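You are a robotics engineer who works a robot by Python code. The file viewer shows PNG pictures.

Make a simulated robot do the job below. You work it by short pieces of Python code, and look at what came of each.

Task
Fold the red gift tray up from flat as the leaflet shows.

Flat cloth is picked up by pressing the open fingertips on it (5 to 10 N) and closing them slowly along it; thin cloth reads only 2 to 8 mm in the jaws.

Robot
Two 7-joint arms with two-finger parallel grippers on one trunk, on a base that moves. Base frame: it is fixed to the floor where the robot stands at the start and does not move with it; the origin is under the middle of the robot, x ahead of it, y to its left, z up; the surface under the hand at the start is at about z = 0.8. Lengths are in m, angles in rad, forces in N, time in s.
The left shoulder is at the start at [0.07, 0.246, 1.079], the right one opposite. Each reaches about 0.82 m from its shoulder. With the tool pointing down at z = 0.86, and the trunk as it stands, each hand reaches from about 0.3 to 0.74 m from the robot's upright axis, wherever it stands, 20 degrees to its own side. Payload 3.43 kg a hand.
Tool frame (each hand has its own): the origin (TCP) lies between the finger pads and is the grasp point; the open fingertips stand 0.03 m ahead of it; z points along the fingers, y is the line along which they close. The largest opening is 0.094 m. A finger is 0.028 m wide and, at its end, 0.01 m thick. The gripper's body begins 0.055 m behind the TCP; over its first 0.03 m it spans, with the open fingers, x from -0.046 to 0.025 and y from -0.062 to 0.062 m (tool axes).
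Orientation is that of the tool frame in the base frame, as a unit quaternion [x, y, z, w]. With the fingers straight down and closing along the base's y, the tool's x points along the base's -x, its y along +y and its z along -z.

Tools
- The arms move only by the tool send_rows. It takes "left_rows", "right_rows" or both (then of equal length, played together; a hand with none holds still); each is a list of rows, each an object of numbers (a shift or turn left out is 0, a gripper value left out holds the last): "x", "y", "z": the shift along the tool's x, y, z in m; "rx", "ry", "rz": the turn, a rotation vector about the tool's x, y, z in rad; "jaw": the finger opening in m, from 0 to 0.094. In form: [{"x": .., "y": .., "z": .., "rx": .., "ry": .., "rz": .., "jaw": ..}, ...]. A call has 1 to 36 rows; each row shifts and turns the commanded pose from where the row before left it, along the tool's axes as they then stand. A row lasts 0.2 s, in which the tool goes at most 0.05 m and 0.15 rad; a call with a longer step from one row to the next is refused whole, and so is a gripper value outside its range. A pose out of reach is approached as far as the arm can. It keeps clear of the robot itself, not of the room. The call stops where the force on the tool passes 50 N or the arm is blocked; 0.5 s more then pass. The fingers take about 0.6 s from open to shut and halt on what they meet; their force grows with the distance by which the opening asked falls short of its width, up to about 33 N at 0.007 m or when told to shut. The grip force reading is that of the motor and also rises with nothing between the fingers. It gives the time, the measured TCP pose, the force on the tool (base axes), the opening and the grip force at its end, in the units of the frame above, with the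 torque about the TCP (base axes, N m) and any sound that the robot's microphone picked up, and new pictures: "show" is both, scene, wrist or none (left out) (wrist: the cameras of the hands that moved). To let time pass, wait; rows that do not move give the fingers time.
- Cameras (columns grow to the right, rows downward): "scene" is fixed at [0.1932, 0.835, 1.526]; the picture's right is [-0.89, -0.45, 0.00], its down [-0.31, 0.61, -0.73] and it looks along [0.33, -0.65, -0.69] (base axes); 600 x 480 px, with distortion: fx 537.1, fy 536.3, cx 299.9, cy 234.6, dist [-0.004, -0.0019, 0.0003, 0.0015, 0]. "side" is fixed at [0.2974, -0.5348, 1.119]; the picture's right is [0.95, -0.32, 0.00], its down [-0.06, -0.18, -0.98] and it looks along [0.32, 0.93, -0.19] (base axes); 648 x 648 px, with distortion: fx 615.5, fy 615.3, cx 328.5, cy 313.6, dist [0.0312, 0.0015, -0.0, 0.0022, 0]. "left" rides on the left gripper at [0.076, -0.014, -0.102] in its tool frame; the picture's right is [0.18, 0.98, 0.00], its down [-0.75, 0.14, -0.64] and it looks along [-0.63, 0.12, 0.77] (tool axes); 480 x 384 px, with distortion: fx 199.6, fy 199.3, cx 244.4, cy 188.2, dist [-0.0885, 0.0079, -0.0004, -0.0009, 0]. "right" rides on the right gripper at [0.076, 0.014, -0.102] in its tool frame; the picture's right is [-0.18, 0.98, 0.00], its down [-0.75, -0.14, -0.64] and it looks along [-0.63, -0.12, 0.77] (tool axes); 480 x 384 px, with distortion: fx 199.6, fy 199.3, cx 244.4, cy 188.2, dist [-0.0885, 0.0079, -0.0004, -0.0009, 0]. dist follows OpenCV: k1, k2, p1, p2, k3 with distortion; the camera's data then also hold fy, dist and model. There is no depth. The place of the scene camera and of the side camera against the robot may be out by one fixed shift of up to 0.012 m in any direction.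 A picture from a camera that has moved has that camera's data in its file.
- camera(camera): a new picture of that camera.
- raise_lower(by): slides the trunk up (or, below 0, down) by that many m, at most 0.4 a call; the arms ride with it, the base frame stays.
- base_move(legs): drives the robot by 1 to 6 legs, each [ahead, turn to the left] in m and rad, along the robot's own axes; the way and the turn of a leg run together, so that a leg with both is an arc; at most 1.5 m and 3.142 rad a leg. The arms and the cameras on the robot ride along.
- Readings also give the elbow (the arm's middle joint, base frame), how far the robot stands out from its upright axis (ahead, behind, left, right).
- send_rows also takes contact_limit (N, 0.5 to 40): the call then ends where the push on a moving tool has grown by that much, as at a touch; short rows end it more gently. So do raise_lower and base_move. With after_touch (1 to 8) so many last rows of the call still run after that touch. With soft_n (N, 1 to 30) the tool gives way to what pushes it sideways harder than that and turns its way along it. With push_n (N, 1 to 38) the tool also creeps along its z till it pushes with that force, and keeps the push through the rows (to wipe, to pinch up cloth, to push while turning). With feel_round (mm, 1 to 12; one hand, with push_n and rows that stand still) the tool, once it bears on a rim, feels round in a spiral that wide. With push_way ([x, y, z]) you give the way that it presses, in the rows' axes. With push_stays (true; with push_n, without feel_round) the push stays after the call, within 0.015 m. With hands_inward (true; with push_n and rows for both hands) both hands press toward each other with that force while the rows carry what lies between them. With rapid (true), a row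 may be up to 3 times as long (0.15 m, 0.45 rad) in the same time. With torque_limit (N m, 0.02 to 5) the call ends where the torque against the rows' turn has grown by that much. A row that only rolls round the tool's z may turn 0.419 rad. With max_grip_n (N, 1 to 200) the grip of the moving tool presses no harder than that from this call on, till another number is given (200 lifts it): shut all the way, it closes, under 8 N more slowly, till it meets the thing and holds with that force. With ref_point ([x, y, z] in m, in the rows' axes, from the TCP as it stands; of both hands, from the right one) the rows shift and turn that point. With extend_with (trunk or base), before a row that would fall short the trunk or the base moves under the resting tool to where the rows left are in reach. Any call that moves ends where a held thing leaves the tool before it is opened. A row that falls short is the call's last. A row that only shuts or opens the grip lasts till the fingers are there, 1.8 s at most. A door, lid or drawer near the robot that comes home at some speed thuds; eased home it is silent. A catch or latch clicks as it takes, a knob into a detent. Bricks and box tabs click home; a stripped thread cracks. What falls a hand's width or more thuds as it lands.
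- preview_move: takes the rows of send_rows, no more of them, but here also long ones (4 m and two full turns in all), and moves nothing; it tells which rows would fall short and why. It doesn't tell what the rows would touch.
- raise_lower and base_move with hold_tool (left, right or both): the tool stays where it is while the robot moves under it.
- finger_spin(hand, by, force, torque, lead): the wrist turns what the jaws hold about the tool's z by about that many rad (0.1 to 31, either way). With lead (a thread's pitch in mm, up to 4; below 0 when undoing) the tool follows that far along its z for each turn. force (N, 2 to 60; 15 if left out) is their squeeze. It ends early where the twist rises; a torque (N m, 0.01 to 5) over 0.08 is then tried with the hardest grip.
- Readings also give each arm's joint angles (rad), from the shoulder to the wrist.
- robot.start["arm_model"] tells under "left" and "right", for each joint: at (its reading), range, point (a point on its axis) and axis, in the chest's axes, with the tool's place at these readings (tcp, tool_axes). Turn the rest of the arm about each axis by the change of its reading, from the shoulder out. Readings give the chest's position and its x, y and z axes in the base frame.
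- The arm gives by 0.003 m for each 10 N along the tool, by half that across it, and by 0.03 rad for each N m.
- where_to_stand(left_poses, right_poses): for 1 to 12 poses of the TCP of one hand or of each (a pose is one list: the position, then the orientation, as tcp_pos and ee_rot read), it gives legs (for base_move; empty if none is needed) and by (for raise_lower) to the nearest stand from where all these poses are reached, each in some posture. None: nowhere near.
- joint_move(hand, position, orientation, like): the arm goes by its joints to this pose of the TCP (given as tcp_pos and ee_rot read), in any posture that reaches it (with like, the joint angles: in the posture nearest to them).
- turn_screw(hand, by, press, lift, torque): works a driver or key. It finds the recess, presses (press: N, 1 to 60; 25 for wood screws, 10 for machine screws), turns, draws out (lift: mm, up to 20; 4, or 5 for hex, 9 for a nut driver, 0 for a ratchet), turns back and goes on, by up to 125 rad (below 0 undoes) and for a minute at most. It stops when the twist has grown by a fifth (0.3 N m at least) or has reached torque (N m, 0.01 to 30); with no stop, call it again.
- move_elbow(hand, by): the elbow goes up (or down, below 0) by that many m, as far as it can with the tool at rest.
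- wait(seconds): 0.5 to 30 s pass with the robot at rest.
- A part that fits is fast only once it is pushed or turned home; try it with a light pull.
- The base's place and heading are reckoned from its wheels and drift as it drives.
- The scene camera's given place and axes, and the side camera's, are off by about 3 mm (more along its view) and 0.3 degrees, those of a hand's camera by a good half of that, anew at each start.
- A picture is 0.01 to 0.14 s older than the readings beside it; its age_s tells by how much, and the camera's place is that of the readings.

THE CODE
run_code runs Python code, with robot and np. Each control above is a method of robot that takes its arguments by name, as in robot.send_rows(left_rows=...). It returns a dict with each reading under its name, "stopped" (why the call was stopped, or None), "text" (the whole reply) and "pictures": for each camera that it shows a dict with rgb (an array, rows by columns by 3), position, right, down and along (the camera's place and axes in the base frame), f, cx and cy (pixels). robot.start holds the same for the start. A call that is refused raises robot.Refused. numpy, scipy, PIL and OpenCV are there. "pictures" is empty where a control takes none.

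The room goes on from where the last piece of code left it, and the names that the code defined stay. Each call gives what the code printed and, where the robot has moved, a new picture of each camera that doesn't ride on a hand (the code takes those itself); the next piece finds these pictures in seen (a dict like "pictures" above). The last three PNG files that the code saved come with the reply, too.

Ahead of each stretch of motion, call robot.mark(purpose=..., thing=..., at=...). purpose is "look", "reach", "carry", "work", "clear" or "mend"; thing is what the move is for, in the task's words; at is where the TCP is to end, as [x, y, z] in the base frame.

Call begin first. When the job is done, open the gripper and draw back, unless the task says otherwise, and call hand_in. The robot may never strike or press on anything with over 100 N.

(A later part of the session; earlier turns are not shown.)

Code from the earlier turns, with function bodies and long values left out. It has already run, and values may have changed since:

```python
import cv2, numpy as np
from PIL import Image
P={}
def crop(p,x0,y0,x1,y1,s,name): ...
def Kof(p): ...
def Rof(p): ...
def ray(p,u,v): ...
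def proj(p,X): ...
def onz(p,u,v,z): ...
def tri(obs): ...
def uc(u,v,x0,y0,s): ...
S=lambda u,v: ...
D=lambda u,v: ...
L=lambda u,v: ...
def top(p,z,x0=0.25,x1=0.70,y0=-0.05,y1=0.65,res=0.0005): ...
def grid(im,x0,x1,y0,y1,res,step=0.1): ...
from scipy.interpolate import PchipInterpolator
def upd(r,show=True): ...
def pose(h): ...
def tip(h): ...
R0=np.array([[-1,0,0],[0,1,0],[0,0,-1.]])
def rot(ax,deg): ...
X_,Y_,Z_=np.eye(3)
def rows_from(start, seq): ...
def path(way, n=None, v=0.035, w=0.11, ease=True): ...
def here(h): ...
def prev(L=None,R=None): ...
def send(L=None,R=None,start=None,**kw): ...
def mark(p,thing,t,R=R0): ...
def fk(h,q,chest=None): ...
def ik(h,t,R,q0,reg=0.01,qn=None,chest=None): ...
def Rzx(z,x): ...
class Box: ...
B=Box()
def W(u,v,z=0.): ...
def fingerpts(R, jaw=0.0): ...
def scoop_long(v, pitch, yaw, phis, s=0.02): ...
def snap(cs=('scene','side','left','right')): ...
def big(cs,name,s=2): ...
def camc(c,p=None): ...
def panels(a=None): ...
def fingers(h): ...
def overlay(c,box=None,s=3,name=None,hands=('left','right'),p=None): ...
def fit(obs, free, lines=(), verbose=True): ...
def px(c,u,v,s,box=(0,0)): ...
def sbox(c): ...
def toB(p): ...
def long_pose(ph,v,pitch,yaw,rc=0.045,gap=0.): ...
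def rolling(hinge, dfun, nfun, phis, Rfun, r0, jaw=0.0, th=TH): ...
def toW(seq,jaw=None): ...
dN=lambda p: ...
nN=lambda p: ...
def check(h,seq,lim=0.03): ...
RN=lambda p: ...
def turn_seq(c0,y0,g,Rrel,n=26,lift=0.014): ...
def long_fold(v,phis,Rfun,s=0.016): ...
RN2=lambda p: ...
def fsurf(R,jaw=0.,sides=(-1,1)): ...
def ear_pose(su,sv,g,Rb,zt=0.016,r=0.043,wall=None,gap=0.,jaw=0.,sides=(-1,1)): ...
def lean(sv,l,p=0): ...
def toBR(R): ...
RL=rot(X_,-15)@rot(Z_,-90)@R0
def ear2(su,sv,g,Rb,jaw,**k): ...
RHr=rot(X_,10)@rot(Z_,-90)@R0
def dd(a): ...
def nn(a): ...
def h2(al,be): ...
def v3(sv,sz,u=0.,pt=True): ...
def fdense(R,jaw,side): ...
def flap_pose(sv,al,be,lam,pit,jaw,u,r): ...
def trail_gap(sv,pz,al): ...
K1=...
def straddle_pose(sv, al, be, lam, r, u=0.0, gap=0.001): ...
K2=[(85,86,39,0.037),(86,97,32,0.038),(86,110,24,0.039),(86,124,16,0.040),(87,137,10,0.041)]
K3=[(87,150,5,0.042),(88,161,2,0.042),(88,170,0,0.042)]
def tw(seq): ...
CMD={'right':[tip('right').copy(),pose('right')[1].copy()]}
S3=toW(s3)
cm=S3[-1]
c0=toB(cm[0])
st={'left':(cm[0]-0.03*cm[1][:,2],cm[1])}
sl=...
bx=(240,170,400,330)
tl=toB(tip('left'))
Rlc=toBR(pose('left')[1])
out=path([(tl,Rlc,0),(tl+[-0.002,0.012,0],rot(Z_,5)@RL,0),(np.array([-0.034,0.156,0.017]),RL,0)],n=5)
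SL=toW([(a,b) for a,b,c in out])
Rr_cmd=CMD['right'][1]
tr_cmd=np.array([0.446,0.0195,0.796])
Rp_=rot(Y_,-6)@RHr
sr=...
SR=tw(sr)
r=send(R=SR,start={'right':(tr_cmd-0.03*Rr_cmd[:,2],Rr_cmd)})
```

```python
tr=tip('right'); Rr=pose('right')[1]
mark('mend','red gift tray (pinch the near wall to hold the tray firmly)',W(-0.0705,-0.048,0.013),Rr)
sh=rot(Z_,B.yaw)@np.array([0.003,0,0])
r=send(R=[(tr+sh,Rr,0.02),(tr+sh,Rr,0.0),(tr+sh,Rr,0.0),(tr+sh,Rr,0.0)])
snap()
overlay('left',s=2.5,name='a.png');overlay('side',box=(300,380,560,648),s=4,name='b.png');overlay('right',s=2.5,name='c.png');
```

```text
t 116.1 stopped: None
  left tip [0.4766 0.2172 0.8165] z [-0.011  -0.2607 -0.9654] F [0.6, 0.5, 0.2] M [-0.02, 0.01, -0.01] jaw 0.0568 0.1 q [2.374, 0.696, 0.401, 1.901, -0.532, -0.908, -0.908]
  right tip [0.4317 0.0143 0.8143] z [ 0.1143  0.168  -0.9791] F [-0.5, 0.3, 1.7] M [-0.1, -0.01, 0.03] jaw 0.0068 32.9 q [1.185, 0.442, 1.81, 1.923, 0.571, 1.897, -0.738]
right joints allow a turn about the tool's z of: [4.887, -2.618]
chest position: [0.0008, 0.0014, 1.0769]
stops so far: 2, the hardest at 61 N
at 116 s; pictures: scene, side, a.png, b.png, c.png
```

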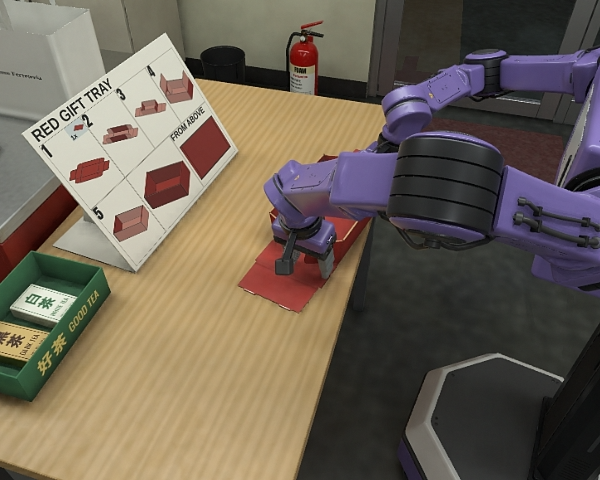

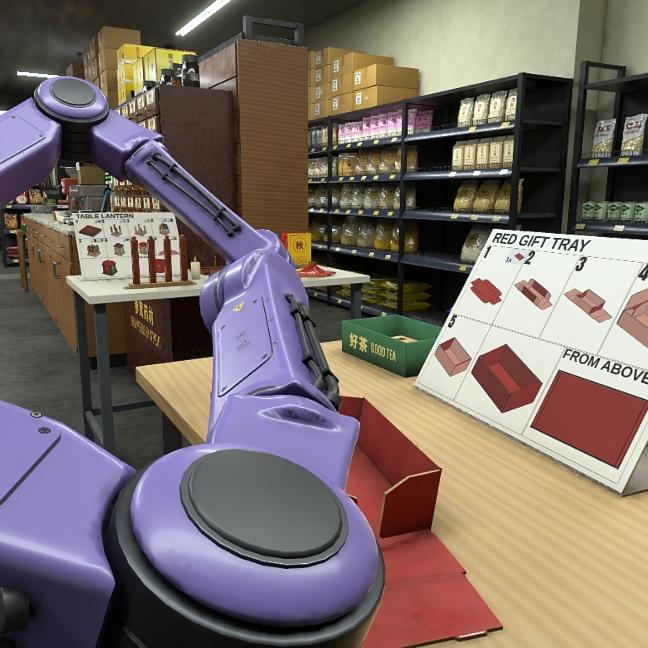

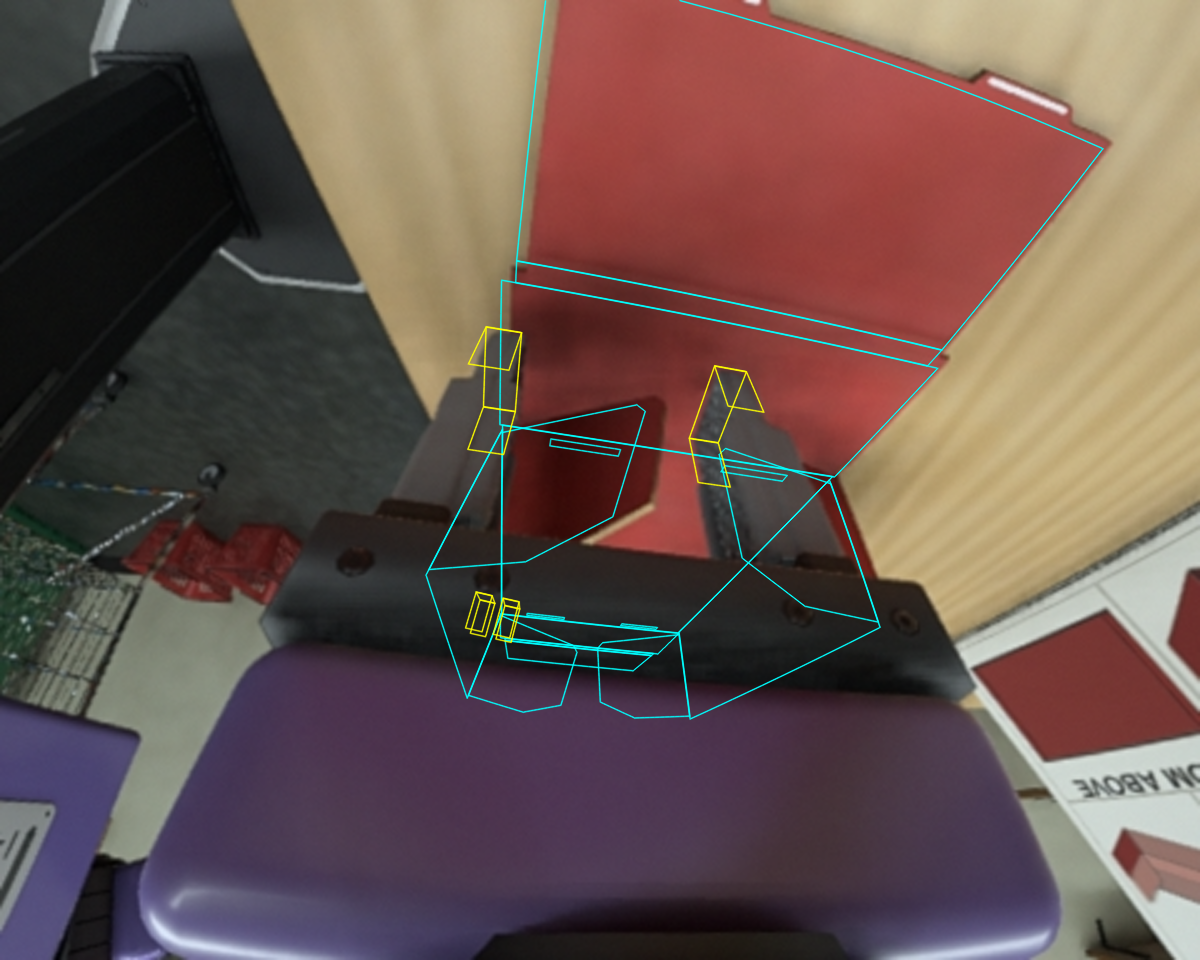

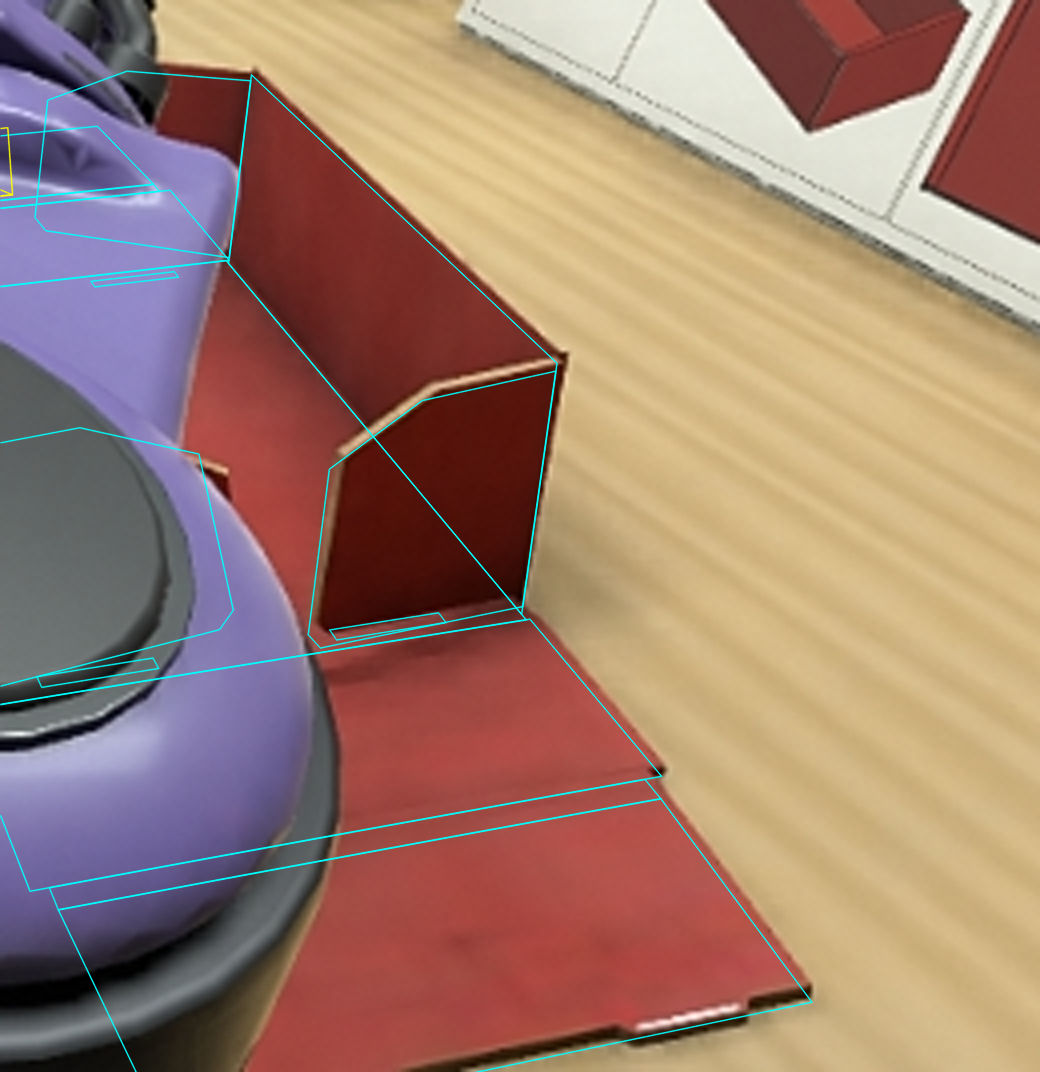

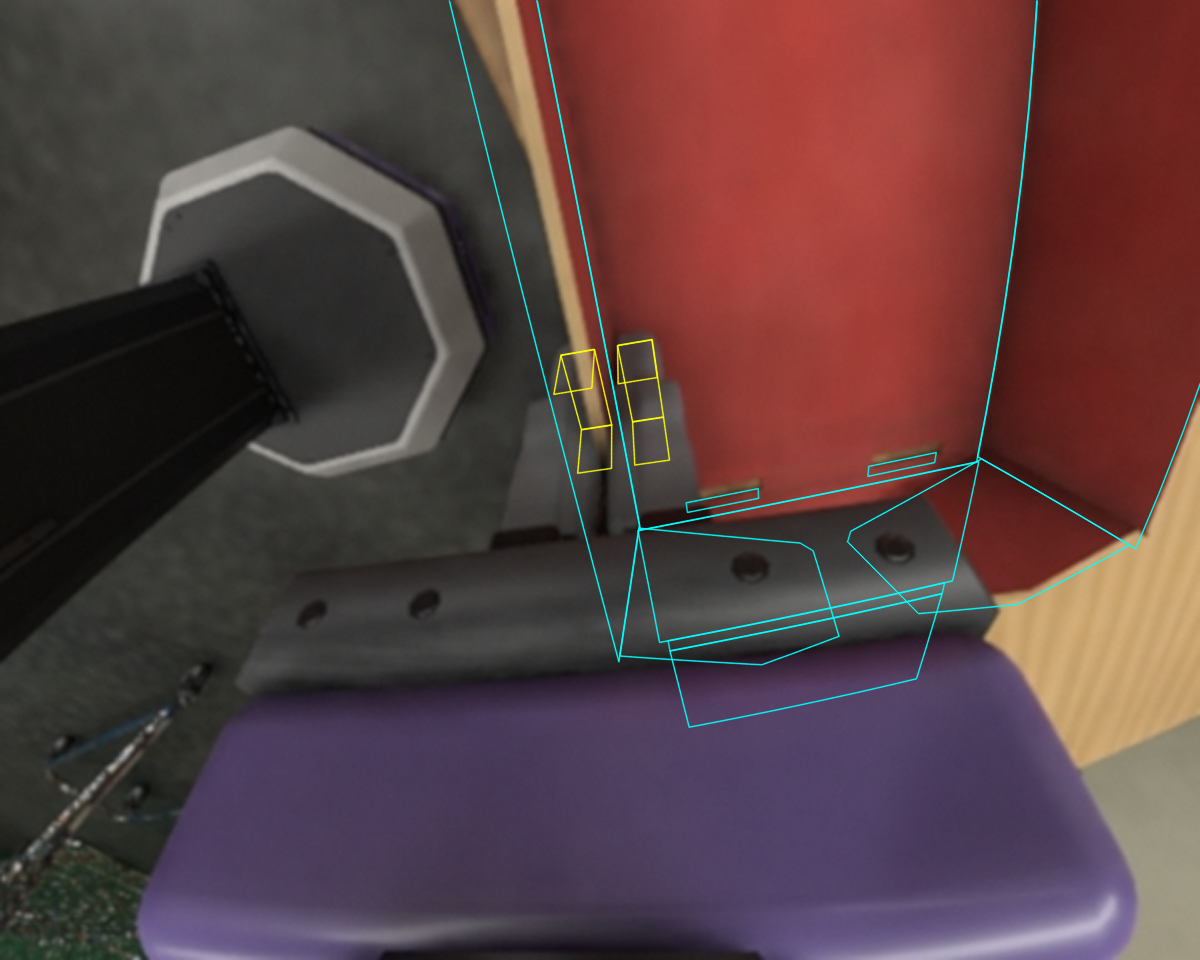

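```python
fit([('left','L',3,*px('left',516,267,2.5)),('left','L',2,*px('left',949,357,2.5)),('left','Li',2,*px('left',1111,143,2.5)),('right','slotR1','c',*px('right',907,455,2.5)),('right','slotR-1','c',*px('right',728,489,2.5))],['x','y','yaw'])
B.a.update(N=84,F=81)
print(toB(tip('left')))
sl=[(np.array(p),RL) for p in [(-0.028,0.156,0.016),(-0.018,0.155,0.016),(-0.009,0.152,0.016),(-0.003,0.146,0.016),(0,0.138,0.016),(0,0.129,0.016),(0,0.120,0.016),(0,0.111,0.016),(0,0.103,0.016),(0,0.097,0.016),(0,0.092,0.016),(0,0.089,0.016),(0,0.089,0.016)]]
SL=toW(sl); check('left',SL)
mark('work','red gift tray (fold both left ears in and overbend them)',SL[-1][0],SL[-1][1])
r=send(L=SL,contact_limit=7)
snap(); B.a.update(FL=138,NL=138); print(toB(tip('left')))
overlay('left',s=2.5,name='a.png');overlay('scene',box=(230,170,400,330),s=7,name='b.png');overlay('side',box=(300,380,560,648),s=4,name='c.png');
```

```text
{'x': np.float64(505.1), 'y': np.float64(63.3), 'yaw': np.float64(-2.9)} rms mm 0.89
[-0.0362  0.1522  0.0145]
left steps mm [ 9 10  9  8  9  9  9  9  8  6  5  3  0]
t 121.6 stopped: None
  left tip [0.5092 0.1511 0.8175] z [-0.0104 -0.2564 -0.9665] F [0.7, 0.4, -0.2] M [0.04, 0.0, -0.03] jaw 0.0554 0.1 q [2.253, 0.497, 0.529, 1.756, -0.438, -0.897, -0.857]
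  right tip [0.4316 0.0141 0.8143] z [ 0.1145  0.168  -0.9791] F [0.1, -0.4, 0.7] M [-0.02, -0.04, -0.02] jaw 0.0068 32.7 q [1.185, 0.443, 1.81, 1.923, 0.569, 1.897, -0.737]
left joints allow a turn about the tool's z of: [2.618, -4.712]
chest position: [0.0008, 0.0014, 1.0769]
stops so far: 2, the hardest at 61 N
[-0.0003  0.0879  0.0155]
at 122 s; pictures: scene, side, a.png, b.png, c.png
```

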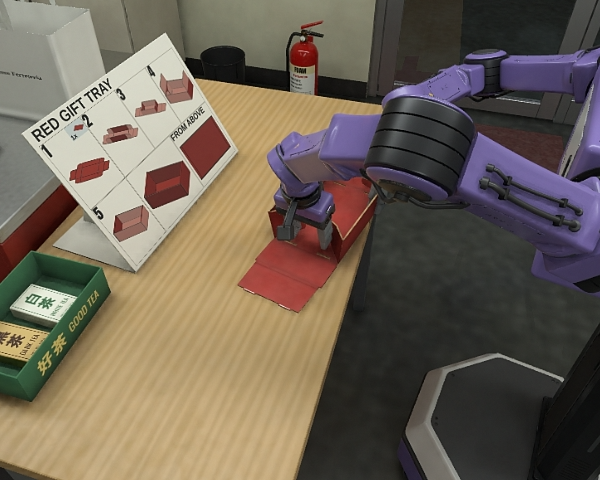

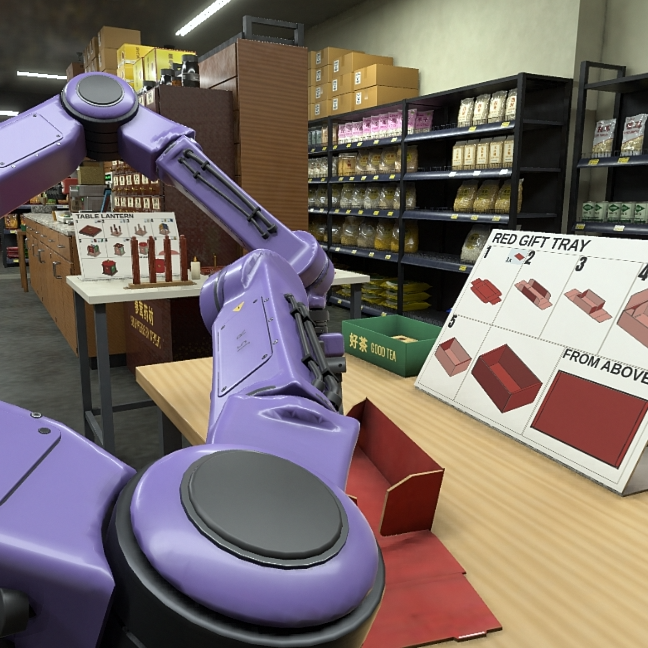

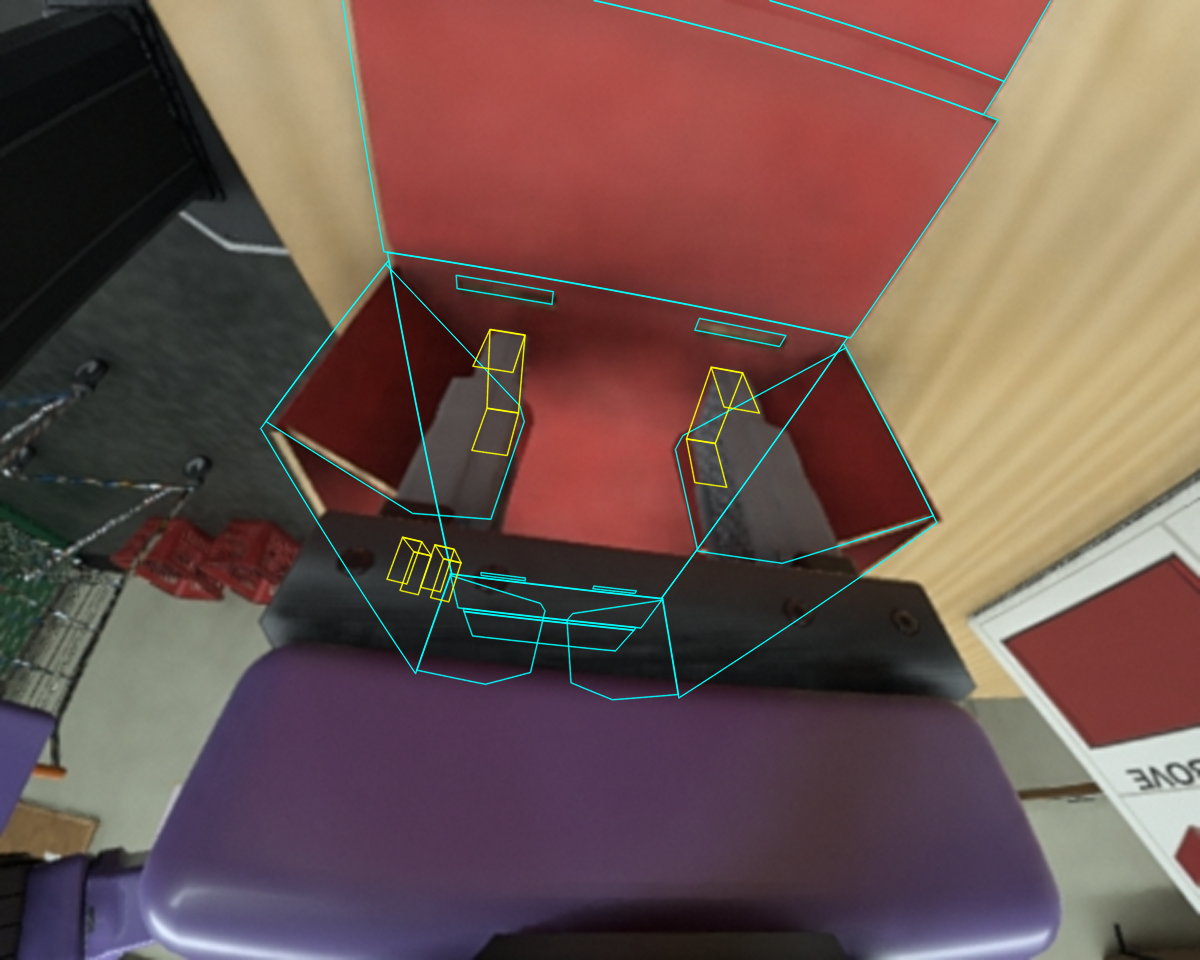

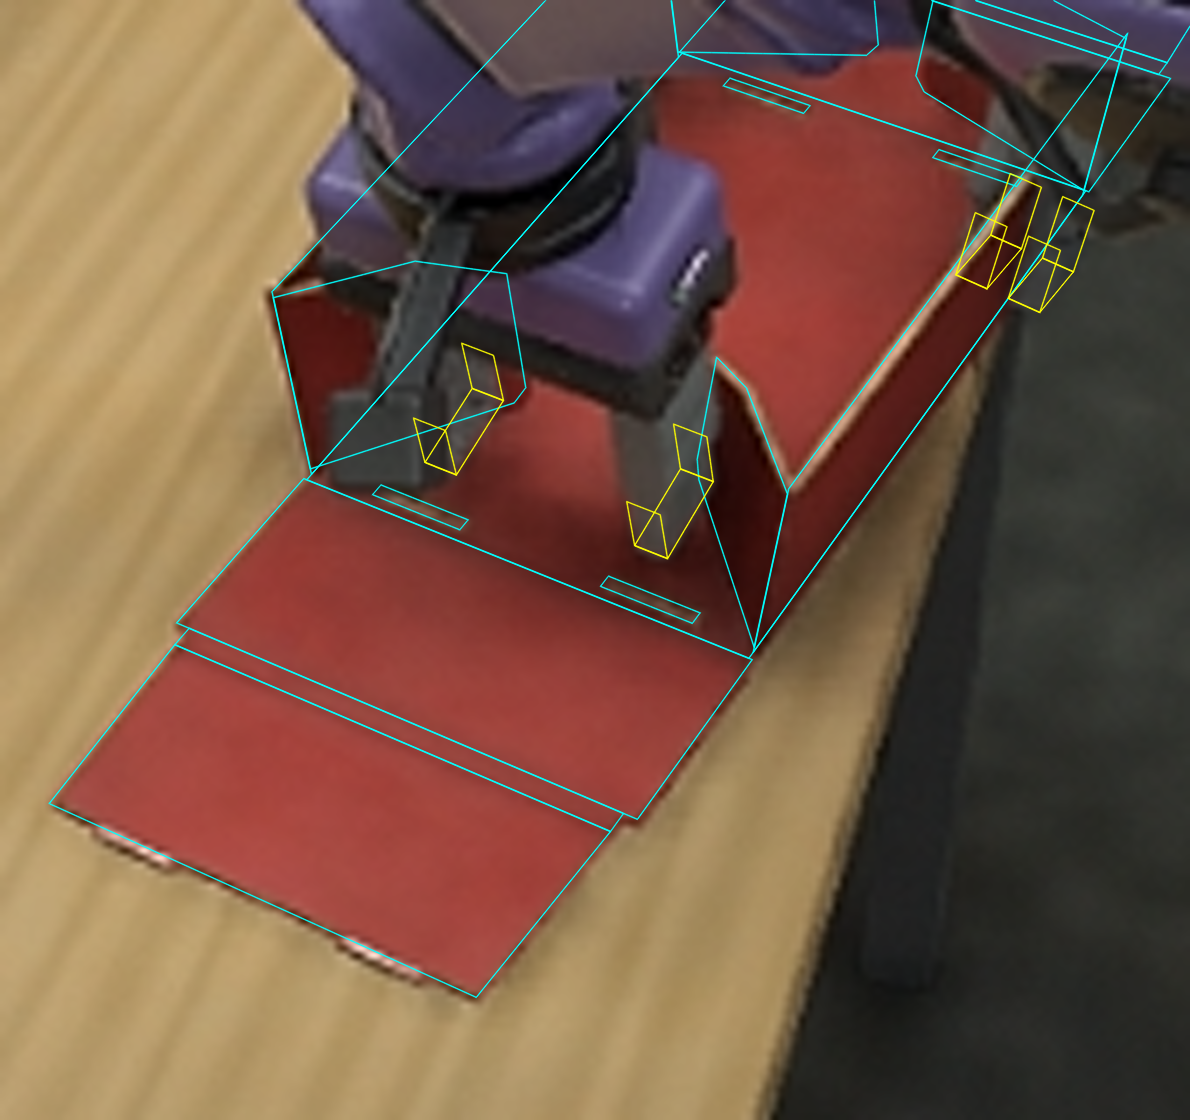

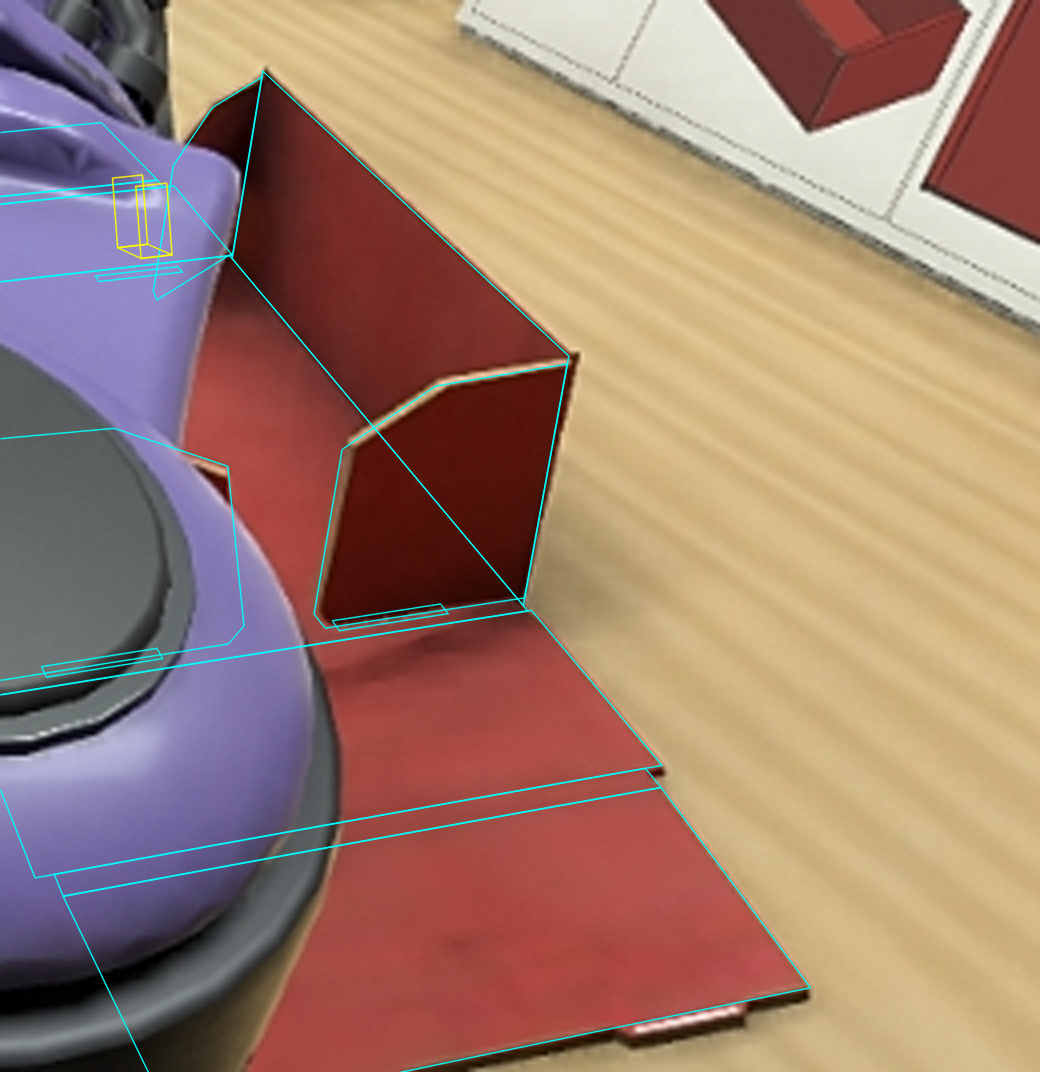

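```python
def Wp(c,yw,p): return c+rot(Z_,yw)@np.array(p)
c0,y0=B.c.copy(),B.yaw; c1=np.array([0.4632,0.1046,c0[2]]); y1=10.6
gR=toB(tip('right')); gRR=toBR(pose('right')[1])
Rs0=lean(1,38,26)
Lb=path([(toB(tip('left')),toBR(pose('left')[1]),0.056),(np.array([0,0.135,0.017]),RL,0.056),(np.array([-0.008,0.18,0.036]),rot(X_,-22)@rot(Z_,-70)@R0,0.035),(np.array([-0.04,0.24,0.036]),rot(X_,-32)@rot(Y_,-10)@rot(Z_,-32)@R0,0.004),(np.array([-0.072,0.275,0.008]),rot(X_,-38)@rot(Y_,-21)@rot(Z_,-6)@R0,0),(np.array([-0.074,0.270,-0.018]),Rs0,0)],n=22)
n=len(Lb); f=np.clip((np.arange(1,n+1)-4)/14,0,1); f=f*f*(3-2*f)
SL=[];SR=[]
for (p,Rb,j),a in zip(Lb,f):
    c=c0+(c1-c0)*a; yw=y0+(y1-y0)*a; c[2]+=0.002*np.sin(np.pi*a)
    SL.append((Wp(c,yw,p),rot(Z_,yw)@Rb,j)); SR.append((Wp(c,yw,gR),rot(Z_,yw)@gRR,None))
    print(p,round(j,3),round(a,2))
check('left',SL,0.04);check('right',SR)
Bs=(B.c.copy(),B.yaw); B.c,B.yaw=c1,y1
Lx=tw([flap_pose(1,*k) for k in K1[::2]]+[straddle_pose(1,*k) for k in (K2+K3)[1::2]])
Rx=[(W(-0.044,gR[1],0.003),rot(Z_,y1)@RHr,0.094)]*len(Lx)
B.c,B.yaw=Bs
prev(L=SL+Lx,R=SR+Rx)
```

```text
[-0.0002  0.0968  0.0156] 0.056 0.0
[-0.      0.1216  0.0162] 0.056 0.0
[-0.0002  0.1424  0.0182] 0.054 0.0
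[-0.0016  0.156   0.0237] 0.048 0.0
[-0.004   0.1665  0.0306] 0.043 0.01
[-0.0068  0.1758  0.0354] 0.037 0.06
[-0.0096  0.1852  0.036 ] 0.033 0.12
[-0.0129  0.1942  0.036 ] 0.029 0.2
[-0.0167  0.2027  0.036 ] 0.025 0.29
[-0.0209  0.2107  0.036 ] 0.02 0.39
[-0.0254  0.2183  0.036 ] 0.016 0.5
[-0.0301  0.2257  0.036 ] 0.012 0.61
[-0.035   0.2328  0.036 ] 0.008 0.71
[-0.0399  0.2399  0.036 ] 0.004 0.8
[-0.0456  0.2475  0.035 ] 0.003 0.88
[-0.0524  0.2559  0.0319] 0.003 0.94
[-0.0594  0.2639  0.027 ] 0.002 0.99
[-0.0657  0.2704  0.0206] 0.001 1.0
[-0.0704  0.2743  0.0129] 0.0 1.0
[-0.0728  0.2744  0.0023] 0.0 1.0
[-0.0738  0.2713 -0.0127] 0.0 1.0
[-0.074  0.27  -0.018] 0.0 1.0
left steps mm [ 9 25 21 15 14 13 14 16 17 18 18 18 18 17 17 17 15 12 10 11 15  5]
right steps mm [0 0 0 0 1 2 2 3 4 4 4 4 4 4 3 2 2 1 0 0 0 0]
every row is in reach
at 122 s; pictures: scene, side
```

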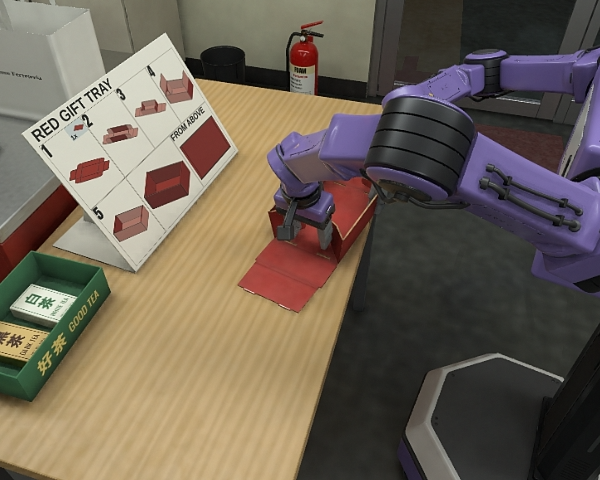

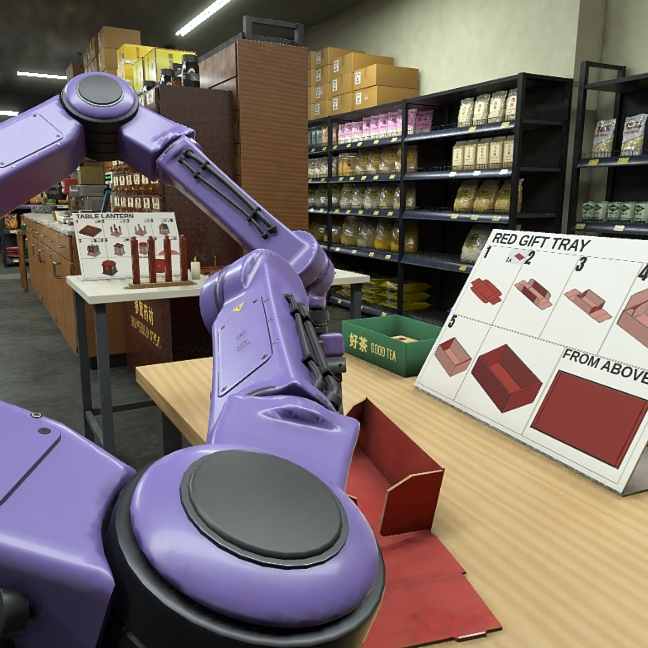

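```python
r=robot.wait(seconds=6); upd(r,show=False)
mark('mend','red gift tray (slide it back so the end flaps overhang; left hand to the left flap)',SL[-1][0],SL[-1][1])
r=send(L=SL,R=SR)
B.c,B.yaw=c1.copy(),y1
Rz=pose('right')[1]@gRR.T; cc=tip('right')-Rz@gR; print(cc,np.degrees(np.arctan2(Rz[1,0],Rz[0,0])))
snap(); B.a.update(FL=78,NL=78); print(toB(tip('left')))
overlay('left',s=2.5,name='a.png');overlay('scene',box=(240,170,410,380),s=5,name='b.png');overlay('right',s=2.5,name='c.png');
```

```text
t 132.5 stopped: None
  left tip [0.3402 0.3569 0.7842] z [ 0.5312 -0.4683 -0.706 ] F [0.3, -1.0, -0.2] M [-0.01, 0.01, 0.04] jaw 0.0002 23.2 q [2.878, 0.733, -0.874, 2.356, 1.41, -0.682, -1.745]
  right tip [0.403  0.0395 0.8148] z [ 0.076   0.1925 -0.9784] F [0.2, -0.2, 0.4] M [0.09, -0.05, 0.02] jaw 0.0068 33.0 q [1.203, 0.393, 1.772, 1.944, 0.618, 1.868, -0.873]
left joints allow a turn about the tool's z of: [1.222, -4.712]
right joints allow a turn about the tool's z of: [4.887, -2.443]
chest position: [0.0007, 0.0016, 1.0773]
stops so far: 2, the hardest at 61 N
[0.4631 0.1043 0.8029] 10.504694470844425
[-0.0745  0.2706 -0.0178]
at 132 s; pictures: scene, side, a.png, b.png, c.png
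```

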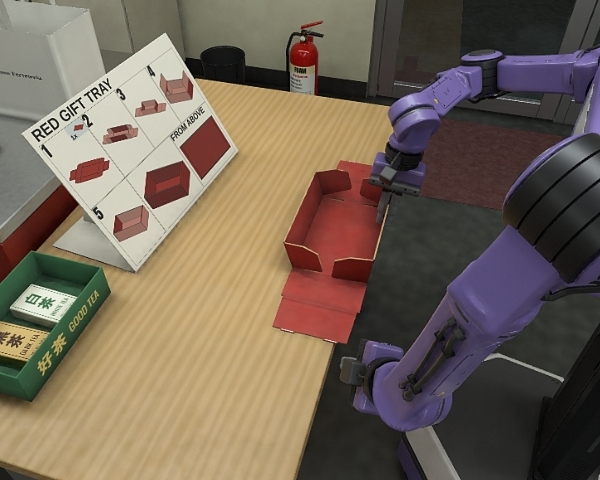

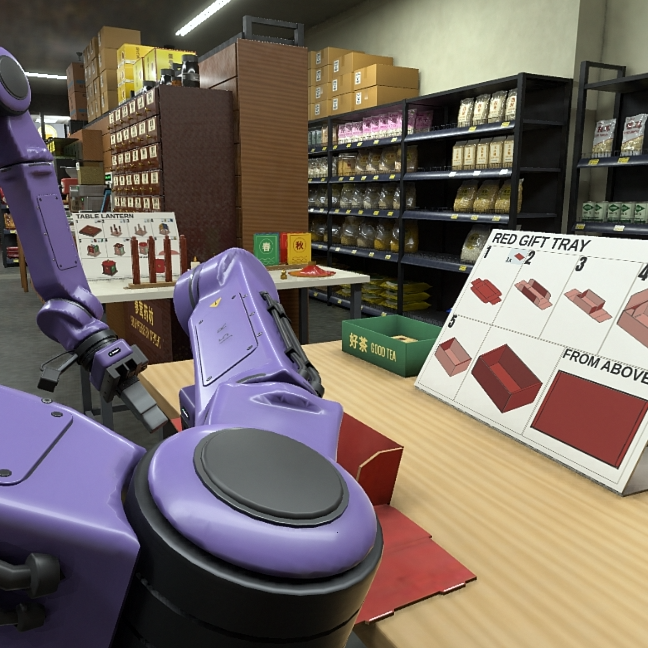

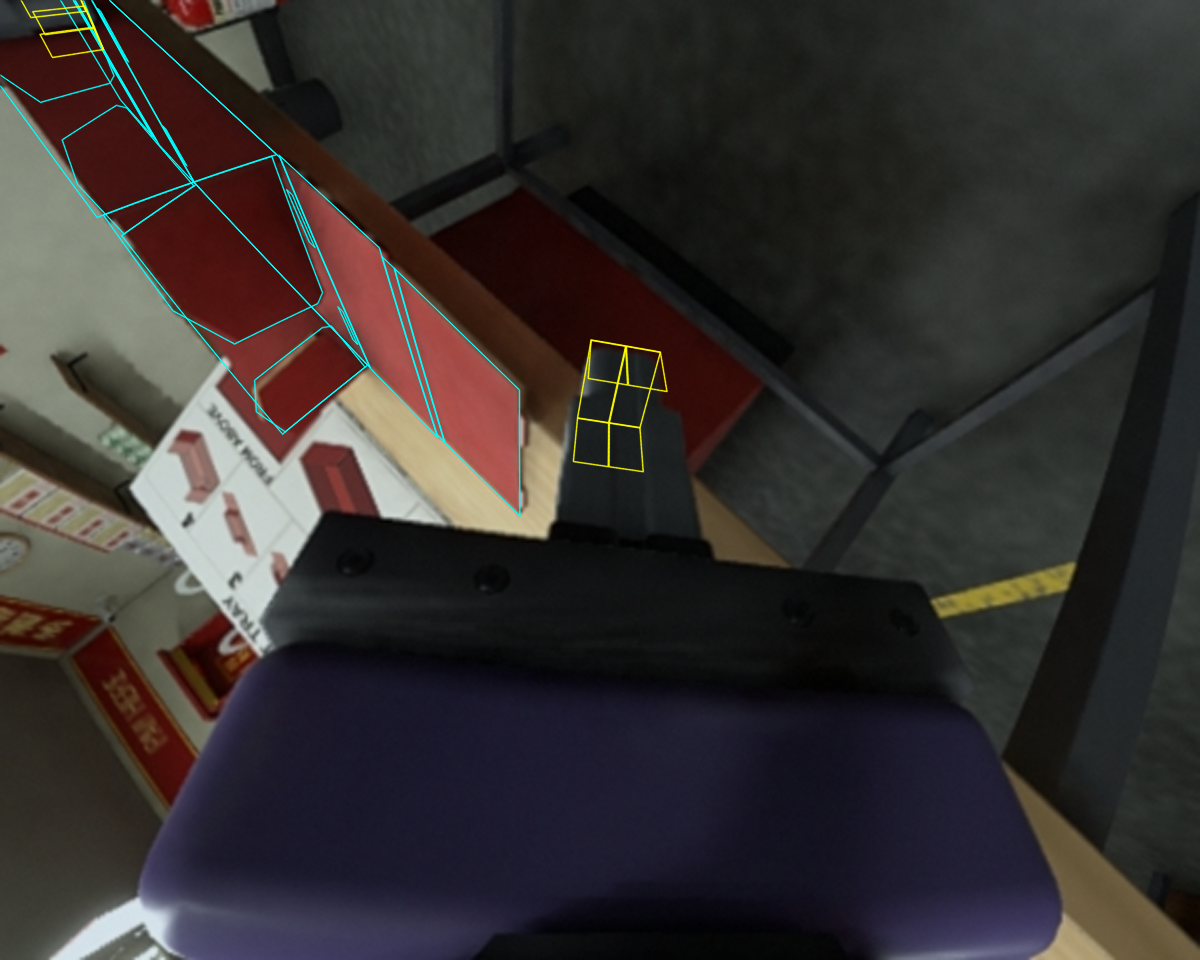

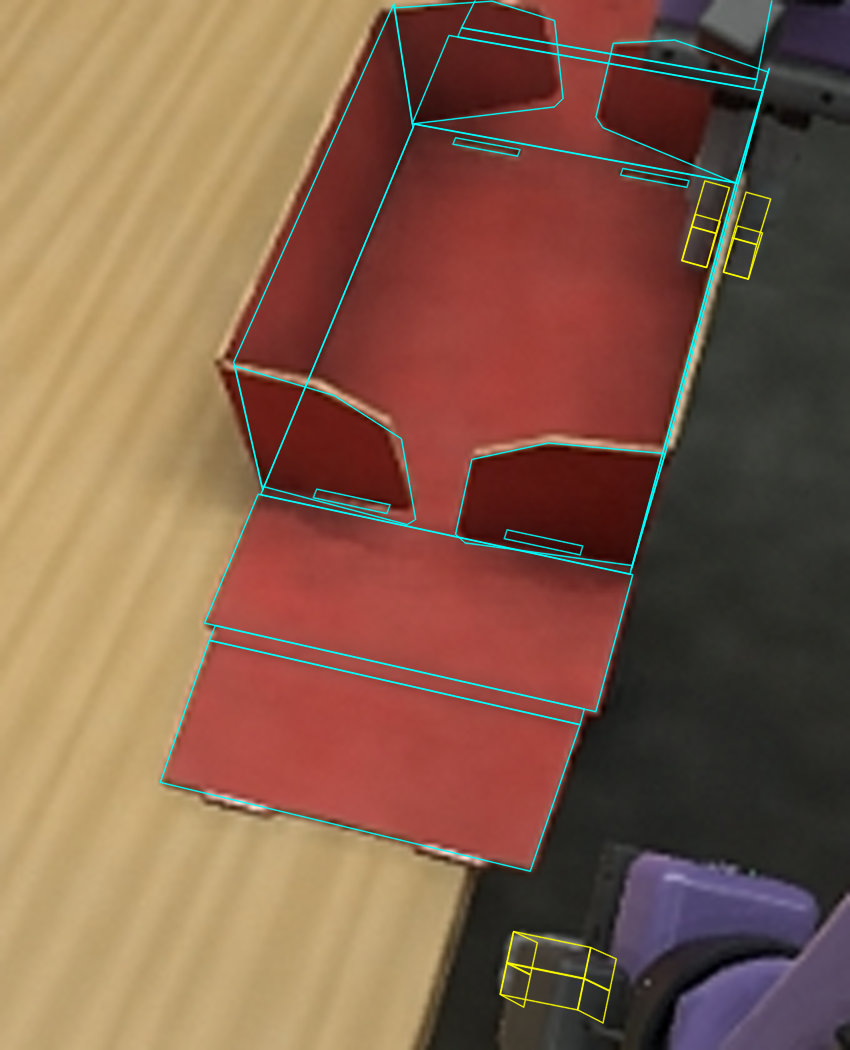

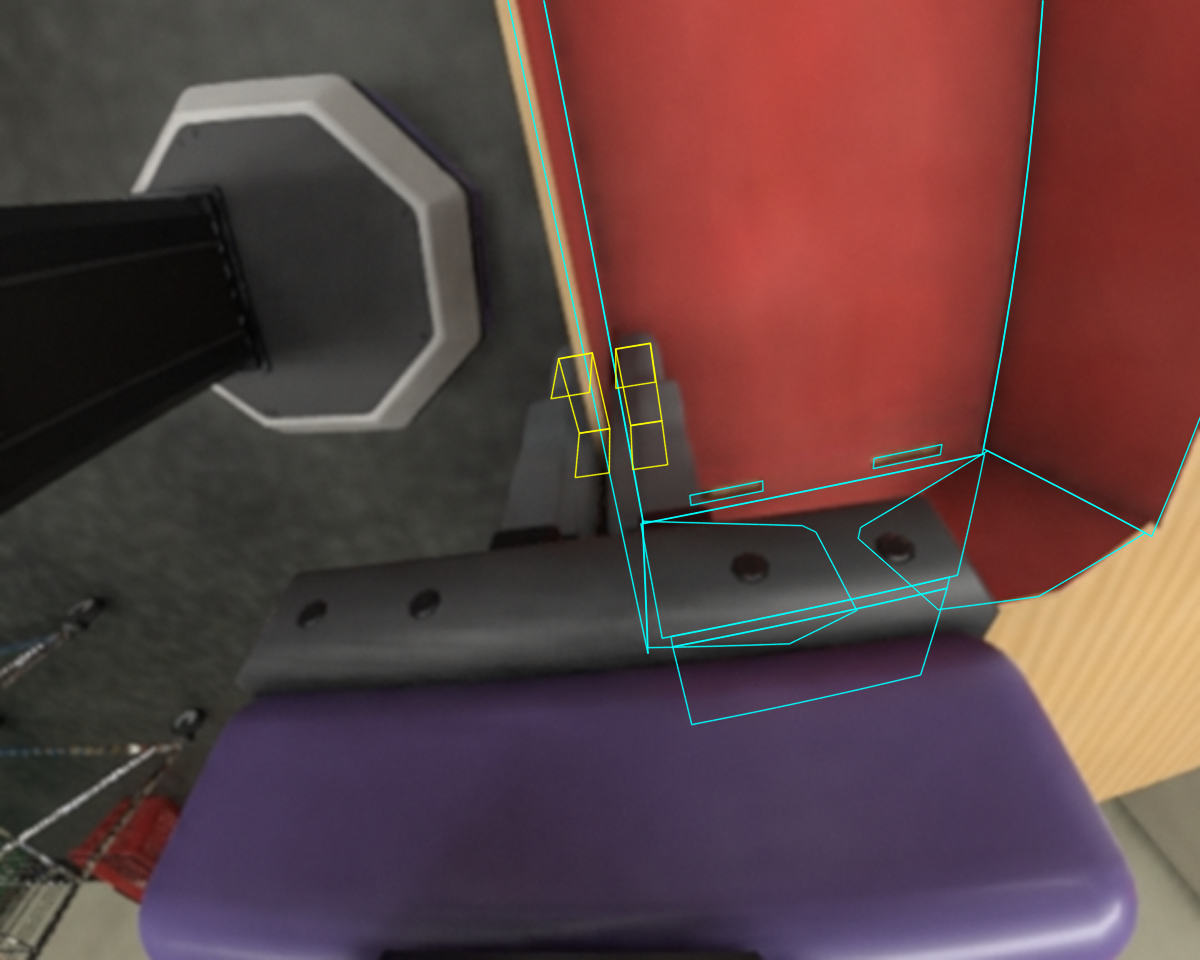

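```python
B.a.update(F=77,FL=80)
tr=toB(tip('right')); Rc=toBR(pose('right')[1])
RHr2=rot(Y_,1.0)@RHr
sr=[(tr,Rc,0.025),(tr+[0.003,0,0],Rc,0.05),(np.array([-0.058,tr[1],0.012]),rot(Y_,-3.5)@RHr,0.075),(np.array([-0.049,tr[1],0.010]),rot(Y_,-1)@RHr,0.09),(np.array([-0.045,tr[1],0.007]),RHr2,0.094)]
SR=tw(sr); check('right',SR)
print([toB(SR[-1][0]+c) for c in fingerpts(SR[-1][1],0.094)])
mark('work','red gift tray (hold the base panel down)',W(-0.045,tr[1],0.002),SR[-1][1])
r=send(R=SR)
CMD['right']=[tip('right').copy(),pose('right')[1].copy()]
wv=[float(a) for a in pose('right')[1].T@np.array([0,0,-1.])]
r=upd(robot.send_rows(right_rows=[{}]*5,push_n=18,push_way=wv,push_stays=True))
def refine(K,m=2):
    K=np.array(K,float); s=np.arange(len(K)); ss=np.linspace(0,len(K)-1,(len(K)-1)*m+1)
    return PchipInterpolator(s,K)(ss)
def smooth(seq):
    T=np.array([a[0] for a in seq]); T2=T.copy(); T2[1:-1]=0.25*T[:-2]+0.5*T[1:-1]+0.25*T[2:]
    return [(t,)+tuple(a[1:]) for t,a in zip(T2,seq)]
fl=smooth([flap_pose(1,*k) for k in refine(K1)])
for k,a in zip(refine(K1),fl): print(k[:2].round(),a[0],round(a[2],3))
```

```text
right steps mm [ 0  3 10  9  5]
[array([-0.102 , -0.0662,  0.0057]), array([ 0.012 , -0.0662,  0.0037]), array([-0.102 , -0.0396,  0.0103]), array([ 0.012 , -0.0396,  0.0083])]
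t 134.3 stopped: None
  left tip [0.3404 0.3567 0.7844] z [ 0.5312 -0.4683 -0.706 ] F [0.3, 0.5, 0.0] M [0.0, -0.01, -0.01] jaw 0.0002 23.5 q [2.864, 0.719, -0.869, 2.358, 1.429, -0.698, -1.747]
  right tip [0.4288 0.0453 0.8091] z [-0.0535  0.1662 -0.9846] F [-0.1, 0.5, -0.5] M [-0.01, -0.03, -0.03] jaw 0.0936 0.1 q [1.213, 0.314, 1.796, 1.724, 0.721, 1.915, -1.019]
right joints allow a turn about the tool's z of: [4.887, -2.094]
chest position: [0.0008, 0.0015, 1.0766]
stops so far: 2, the hardest at 61 N
t 135.5 stopped: None
  left tip [0.3385 0.356  0.7849] z [ 0.5308 -0.4674 -0.7069] F [-0.8, -0.4, -0.7] M [-0.01, -0.02, 0.0] jaw 0.0002 23.7 q [2.864, 0.723, -0.867, 2.358, 1.431, -0.695, -1.752]
  right tip [0.4281 0.0463 0.8042] z [-0.0226  0.1691 -0.9853] F [-3.3, -1.9, 16.6] M [-0.08, -0.78, -0.1] jaw 0.0933 0.1 q [1.204, 0.319, 1.787, 1.738, 0.696, 1.89, -0.998]
right joints allow a turn about the tool's z of: [5.061, -2.094]
chest position: [-0.0019, 0.0001, 1.0766]
stops so far: 2, the hardest at 61 N
[-4.  0.] [-0.064   0.2231 -0.0487] 0.0
[-0.  1.] [-0.064   0.226  -0.0406] 0.0
[3. 2.] [-0.0639  0.2286 -0.0319] 0.0
[6. 4.] [-0.0636  0.2309 -0.0224] 0.0
[10.  7.] [-0.0629  0.2322 -0.0114] 0.0
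[14. 10.] [-0.0617  0.2316  0.0019] 0.0
[18. 13.] [-0.0597  0.2284  0.0172] 0.0
[22. 16.] [-0.0567  0.2234  0.0319] 0.001
[27. 20.] [-0.0529  0.2171  0.0447] 0.004
[32. 24.] [-0.0486  0.2098  0.0553] 0.007
[36. 27.] [-0.044   0.2026  0.0633] 0.012
[40. 30.] [-0.0391  0.1958  0.0689] 0.018
[45. 34.] [-0.0339  0.1883  0.073 ] 0.024
[50. 38.] [-0.0285  0.1798  0.0759] 0.03
[54. 41.] [-0.0231  0.1704  0.0774] 0.036
[58. 44.] [-0.0179  0.1609  0.0777] 0.041
[62. 48.] [-0.0131  0.1515  0.0769] 0.046
[66. 52.] [-0.0088  0.1424  0.0753] 0.05
[69. 55.] [-0.0051  0.1341  0.0735] 0.052
[72. 59.] [-0.0021  0.127   0.0718] 0.053
[75. 62.] [-0.0004  0.1208  0.0702] 0.054
[78. 65.] [0.     0.1157 0.0686] 0.055
[80. 68.] [0.     0.1113 0.0669] 0.055
[82. 72.] [0.     0.1076 0.0649] 0.056
[84. 76.] [0.     0.1045 0.0627] 0.056
at 136 s; pictures: scene, side
```

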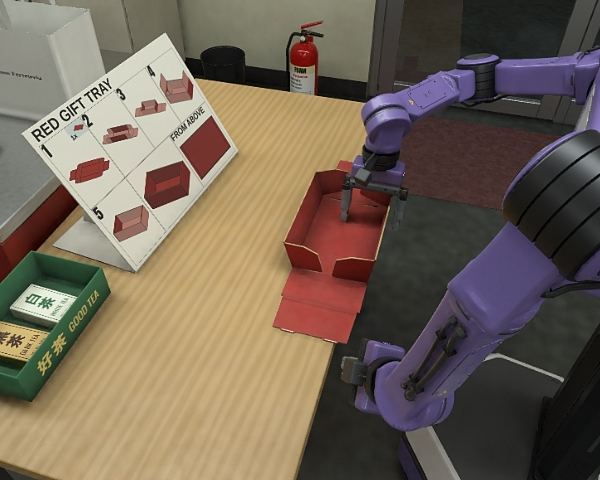

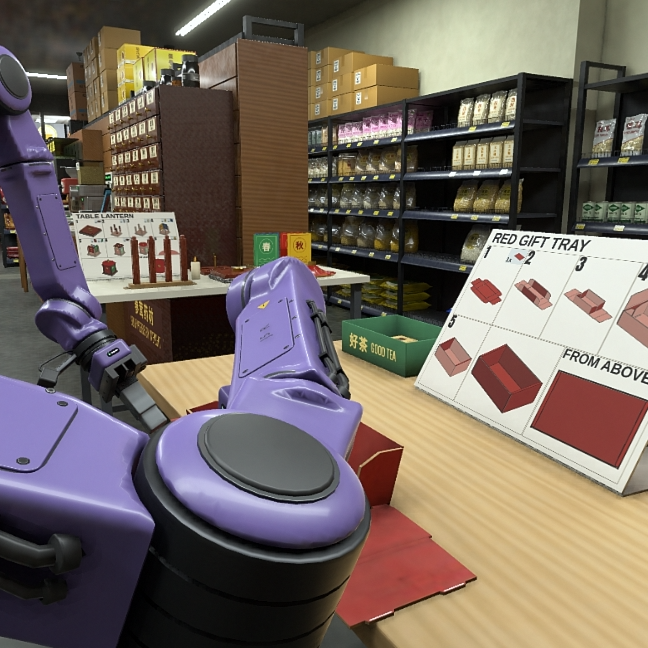

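```python
print(K1)
for p in fl: print(np.round(p[0],4), round(p[2],4))
print(toB(tip('left')), toB(tip('right')))
```

```text
[(-4, 0, 38, 26, 0, -0.064, 0.038), (3, 2, 38, 26, 0, -0.064, 0.038), (10, 7, 38, 26, 0, -0.063, 0.038), (18, 13, 39, 25, 0, -0.06, 0.038), (27, 20, 41, 23, 0.004, -0.053, 0.038), (36, 27, 44, 19, 0.012, -0.044, 0.038), (45, 34, 48, 14, 0.024, -0.034, 0.038), (54, 41, 52, 9, 0.036, -0.023, 0.038), (62, 48, 55, 5, 0.046, -0.013, 0.038), (69, 55, 56, 2, 0.052, -0.005, 0.038), (75, 62, 55, 0, 0.054, 0, 0.038), (80, 68, 52, 0, 0.055, 0, 0.038), (84, 76, 46, 0, 0.056, 0, 0.038)]
[-0.064   0.2231 -0.0487] 0.0
[-0.064   0.226  -0.0406] 0.0
[-0.0639  0.2286 -0.0319] 0.0
[-0.0636  0.2309 -0.0224] 0.0
[-0.0629  0.2322 -0.0114] 0.0
[-0.0617  0.2316  0.0019] 0.0
[-0.0597  0.2284  0.0172] 0.0
[-0.0567  0.2234  0.0319] 0.0013
[-0.0529  0.2171  0.0447] 0.004
[-0.0486  0.2098  0.0553] 0.0075
[-0.044   0.2026  0.0633] 0.012
[-0.0391  0.1958  0.0689] 0.0177
[-0.0339  0.1883  0.073 ] 0.024
[-0.0285  0.1798  0.0759] 0.0301
[-0.0231  0.1704  0.0774] 0.036
[-0.0179  0.1609  0.0777] 0.0414
[-0.0131  0.1515  0.0769] 0.046
[-0.0088  0.1424  0.0753] 0.0496
[-0.0051  0.1341  0.0735] 0.052
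[-0.0021  0.127   0.0718] 0.0532
[-0.0004  0.1208  0.0702] 0.054
[0.     0.1157 0.0686] 0.0545
[0.     0.1113 0.0669] 0.055
[0.     0.1076 0.0649] 0.0555
[0.     0.1045 0.0627] 0.056
[-0.0763  0.27   -0.0171] [-0.0452 -0.0509  0.0022]
at 136 s; pictures: none, as the robot has not moved
```

```python
snap()
overlay('scene',box=(200,140,440,400),s=4,name='a.png')
Image.fromarray(P['left']['rgb']).resize((960,768)).save('b.png')
Image.fromarray(P['right']['rgb']).resize((960,768)).save('c.png')
print(B.a)
```

```text
{'N': 84, 'F': 77, 'NL': 78, 'NR': np.float64(79.21933522290796), 'FL': 80, 'FR': 75, 'L': 0, 'R': 0, 'Ls': 0, 'Rs': 0, 'Li': 0, 'Ri': 0}
at 136 s; pictures: a.png, b.png, c.png
```

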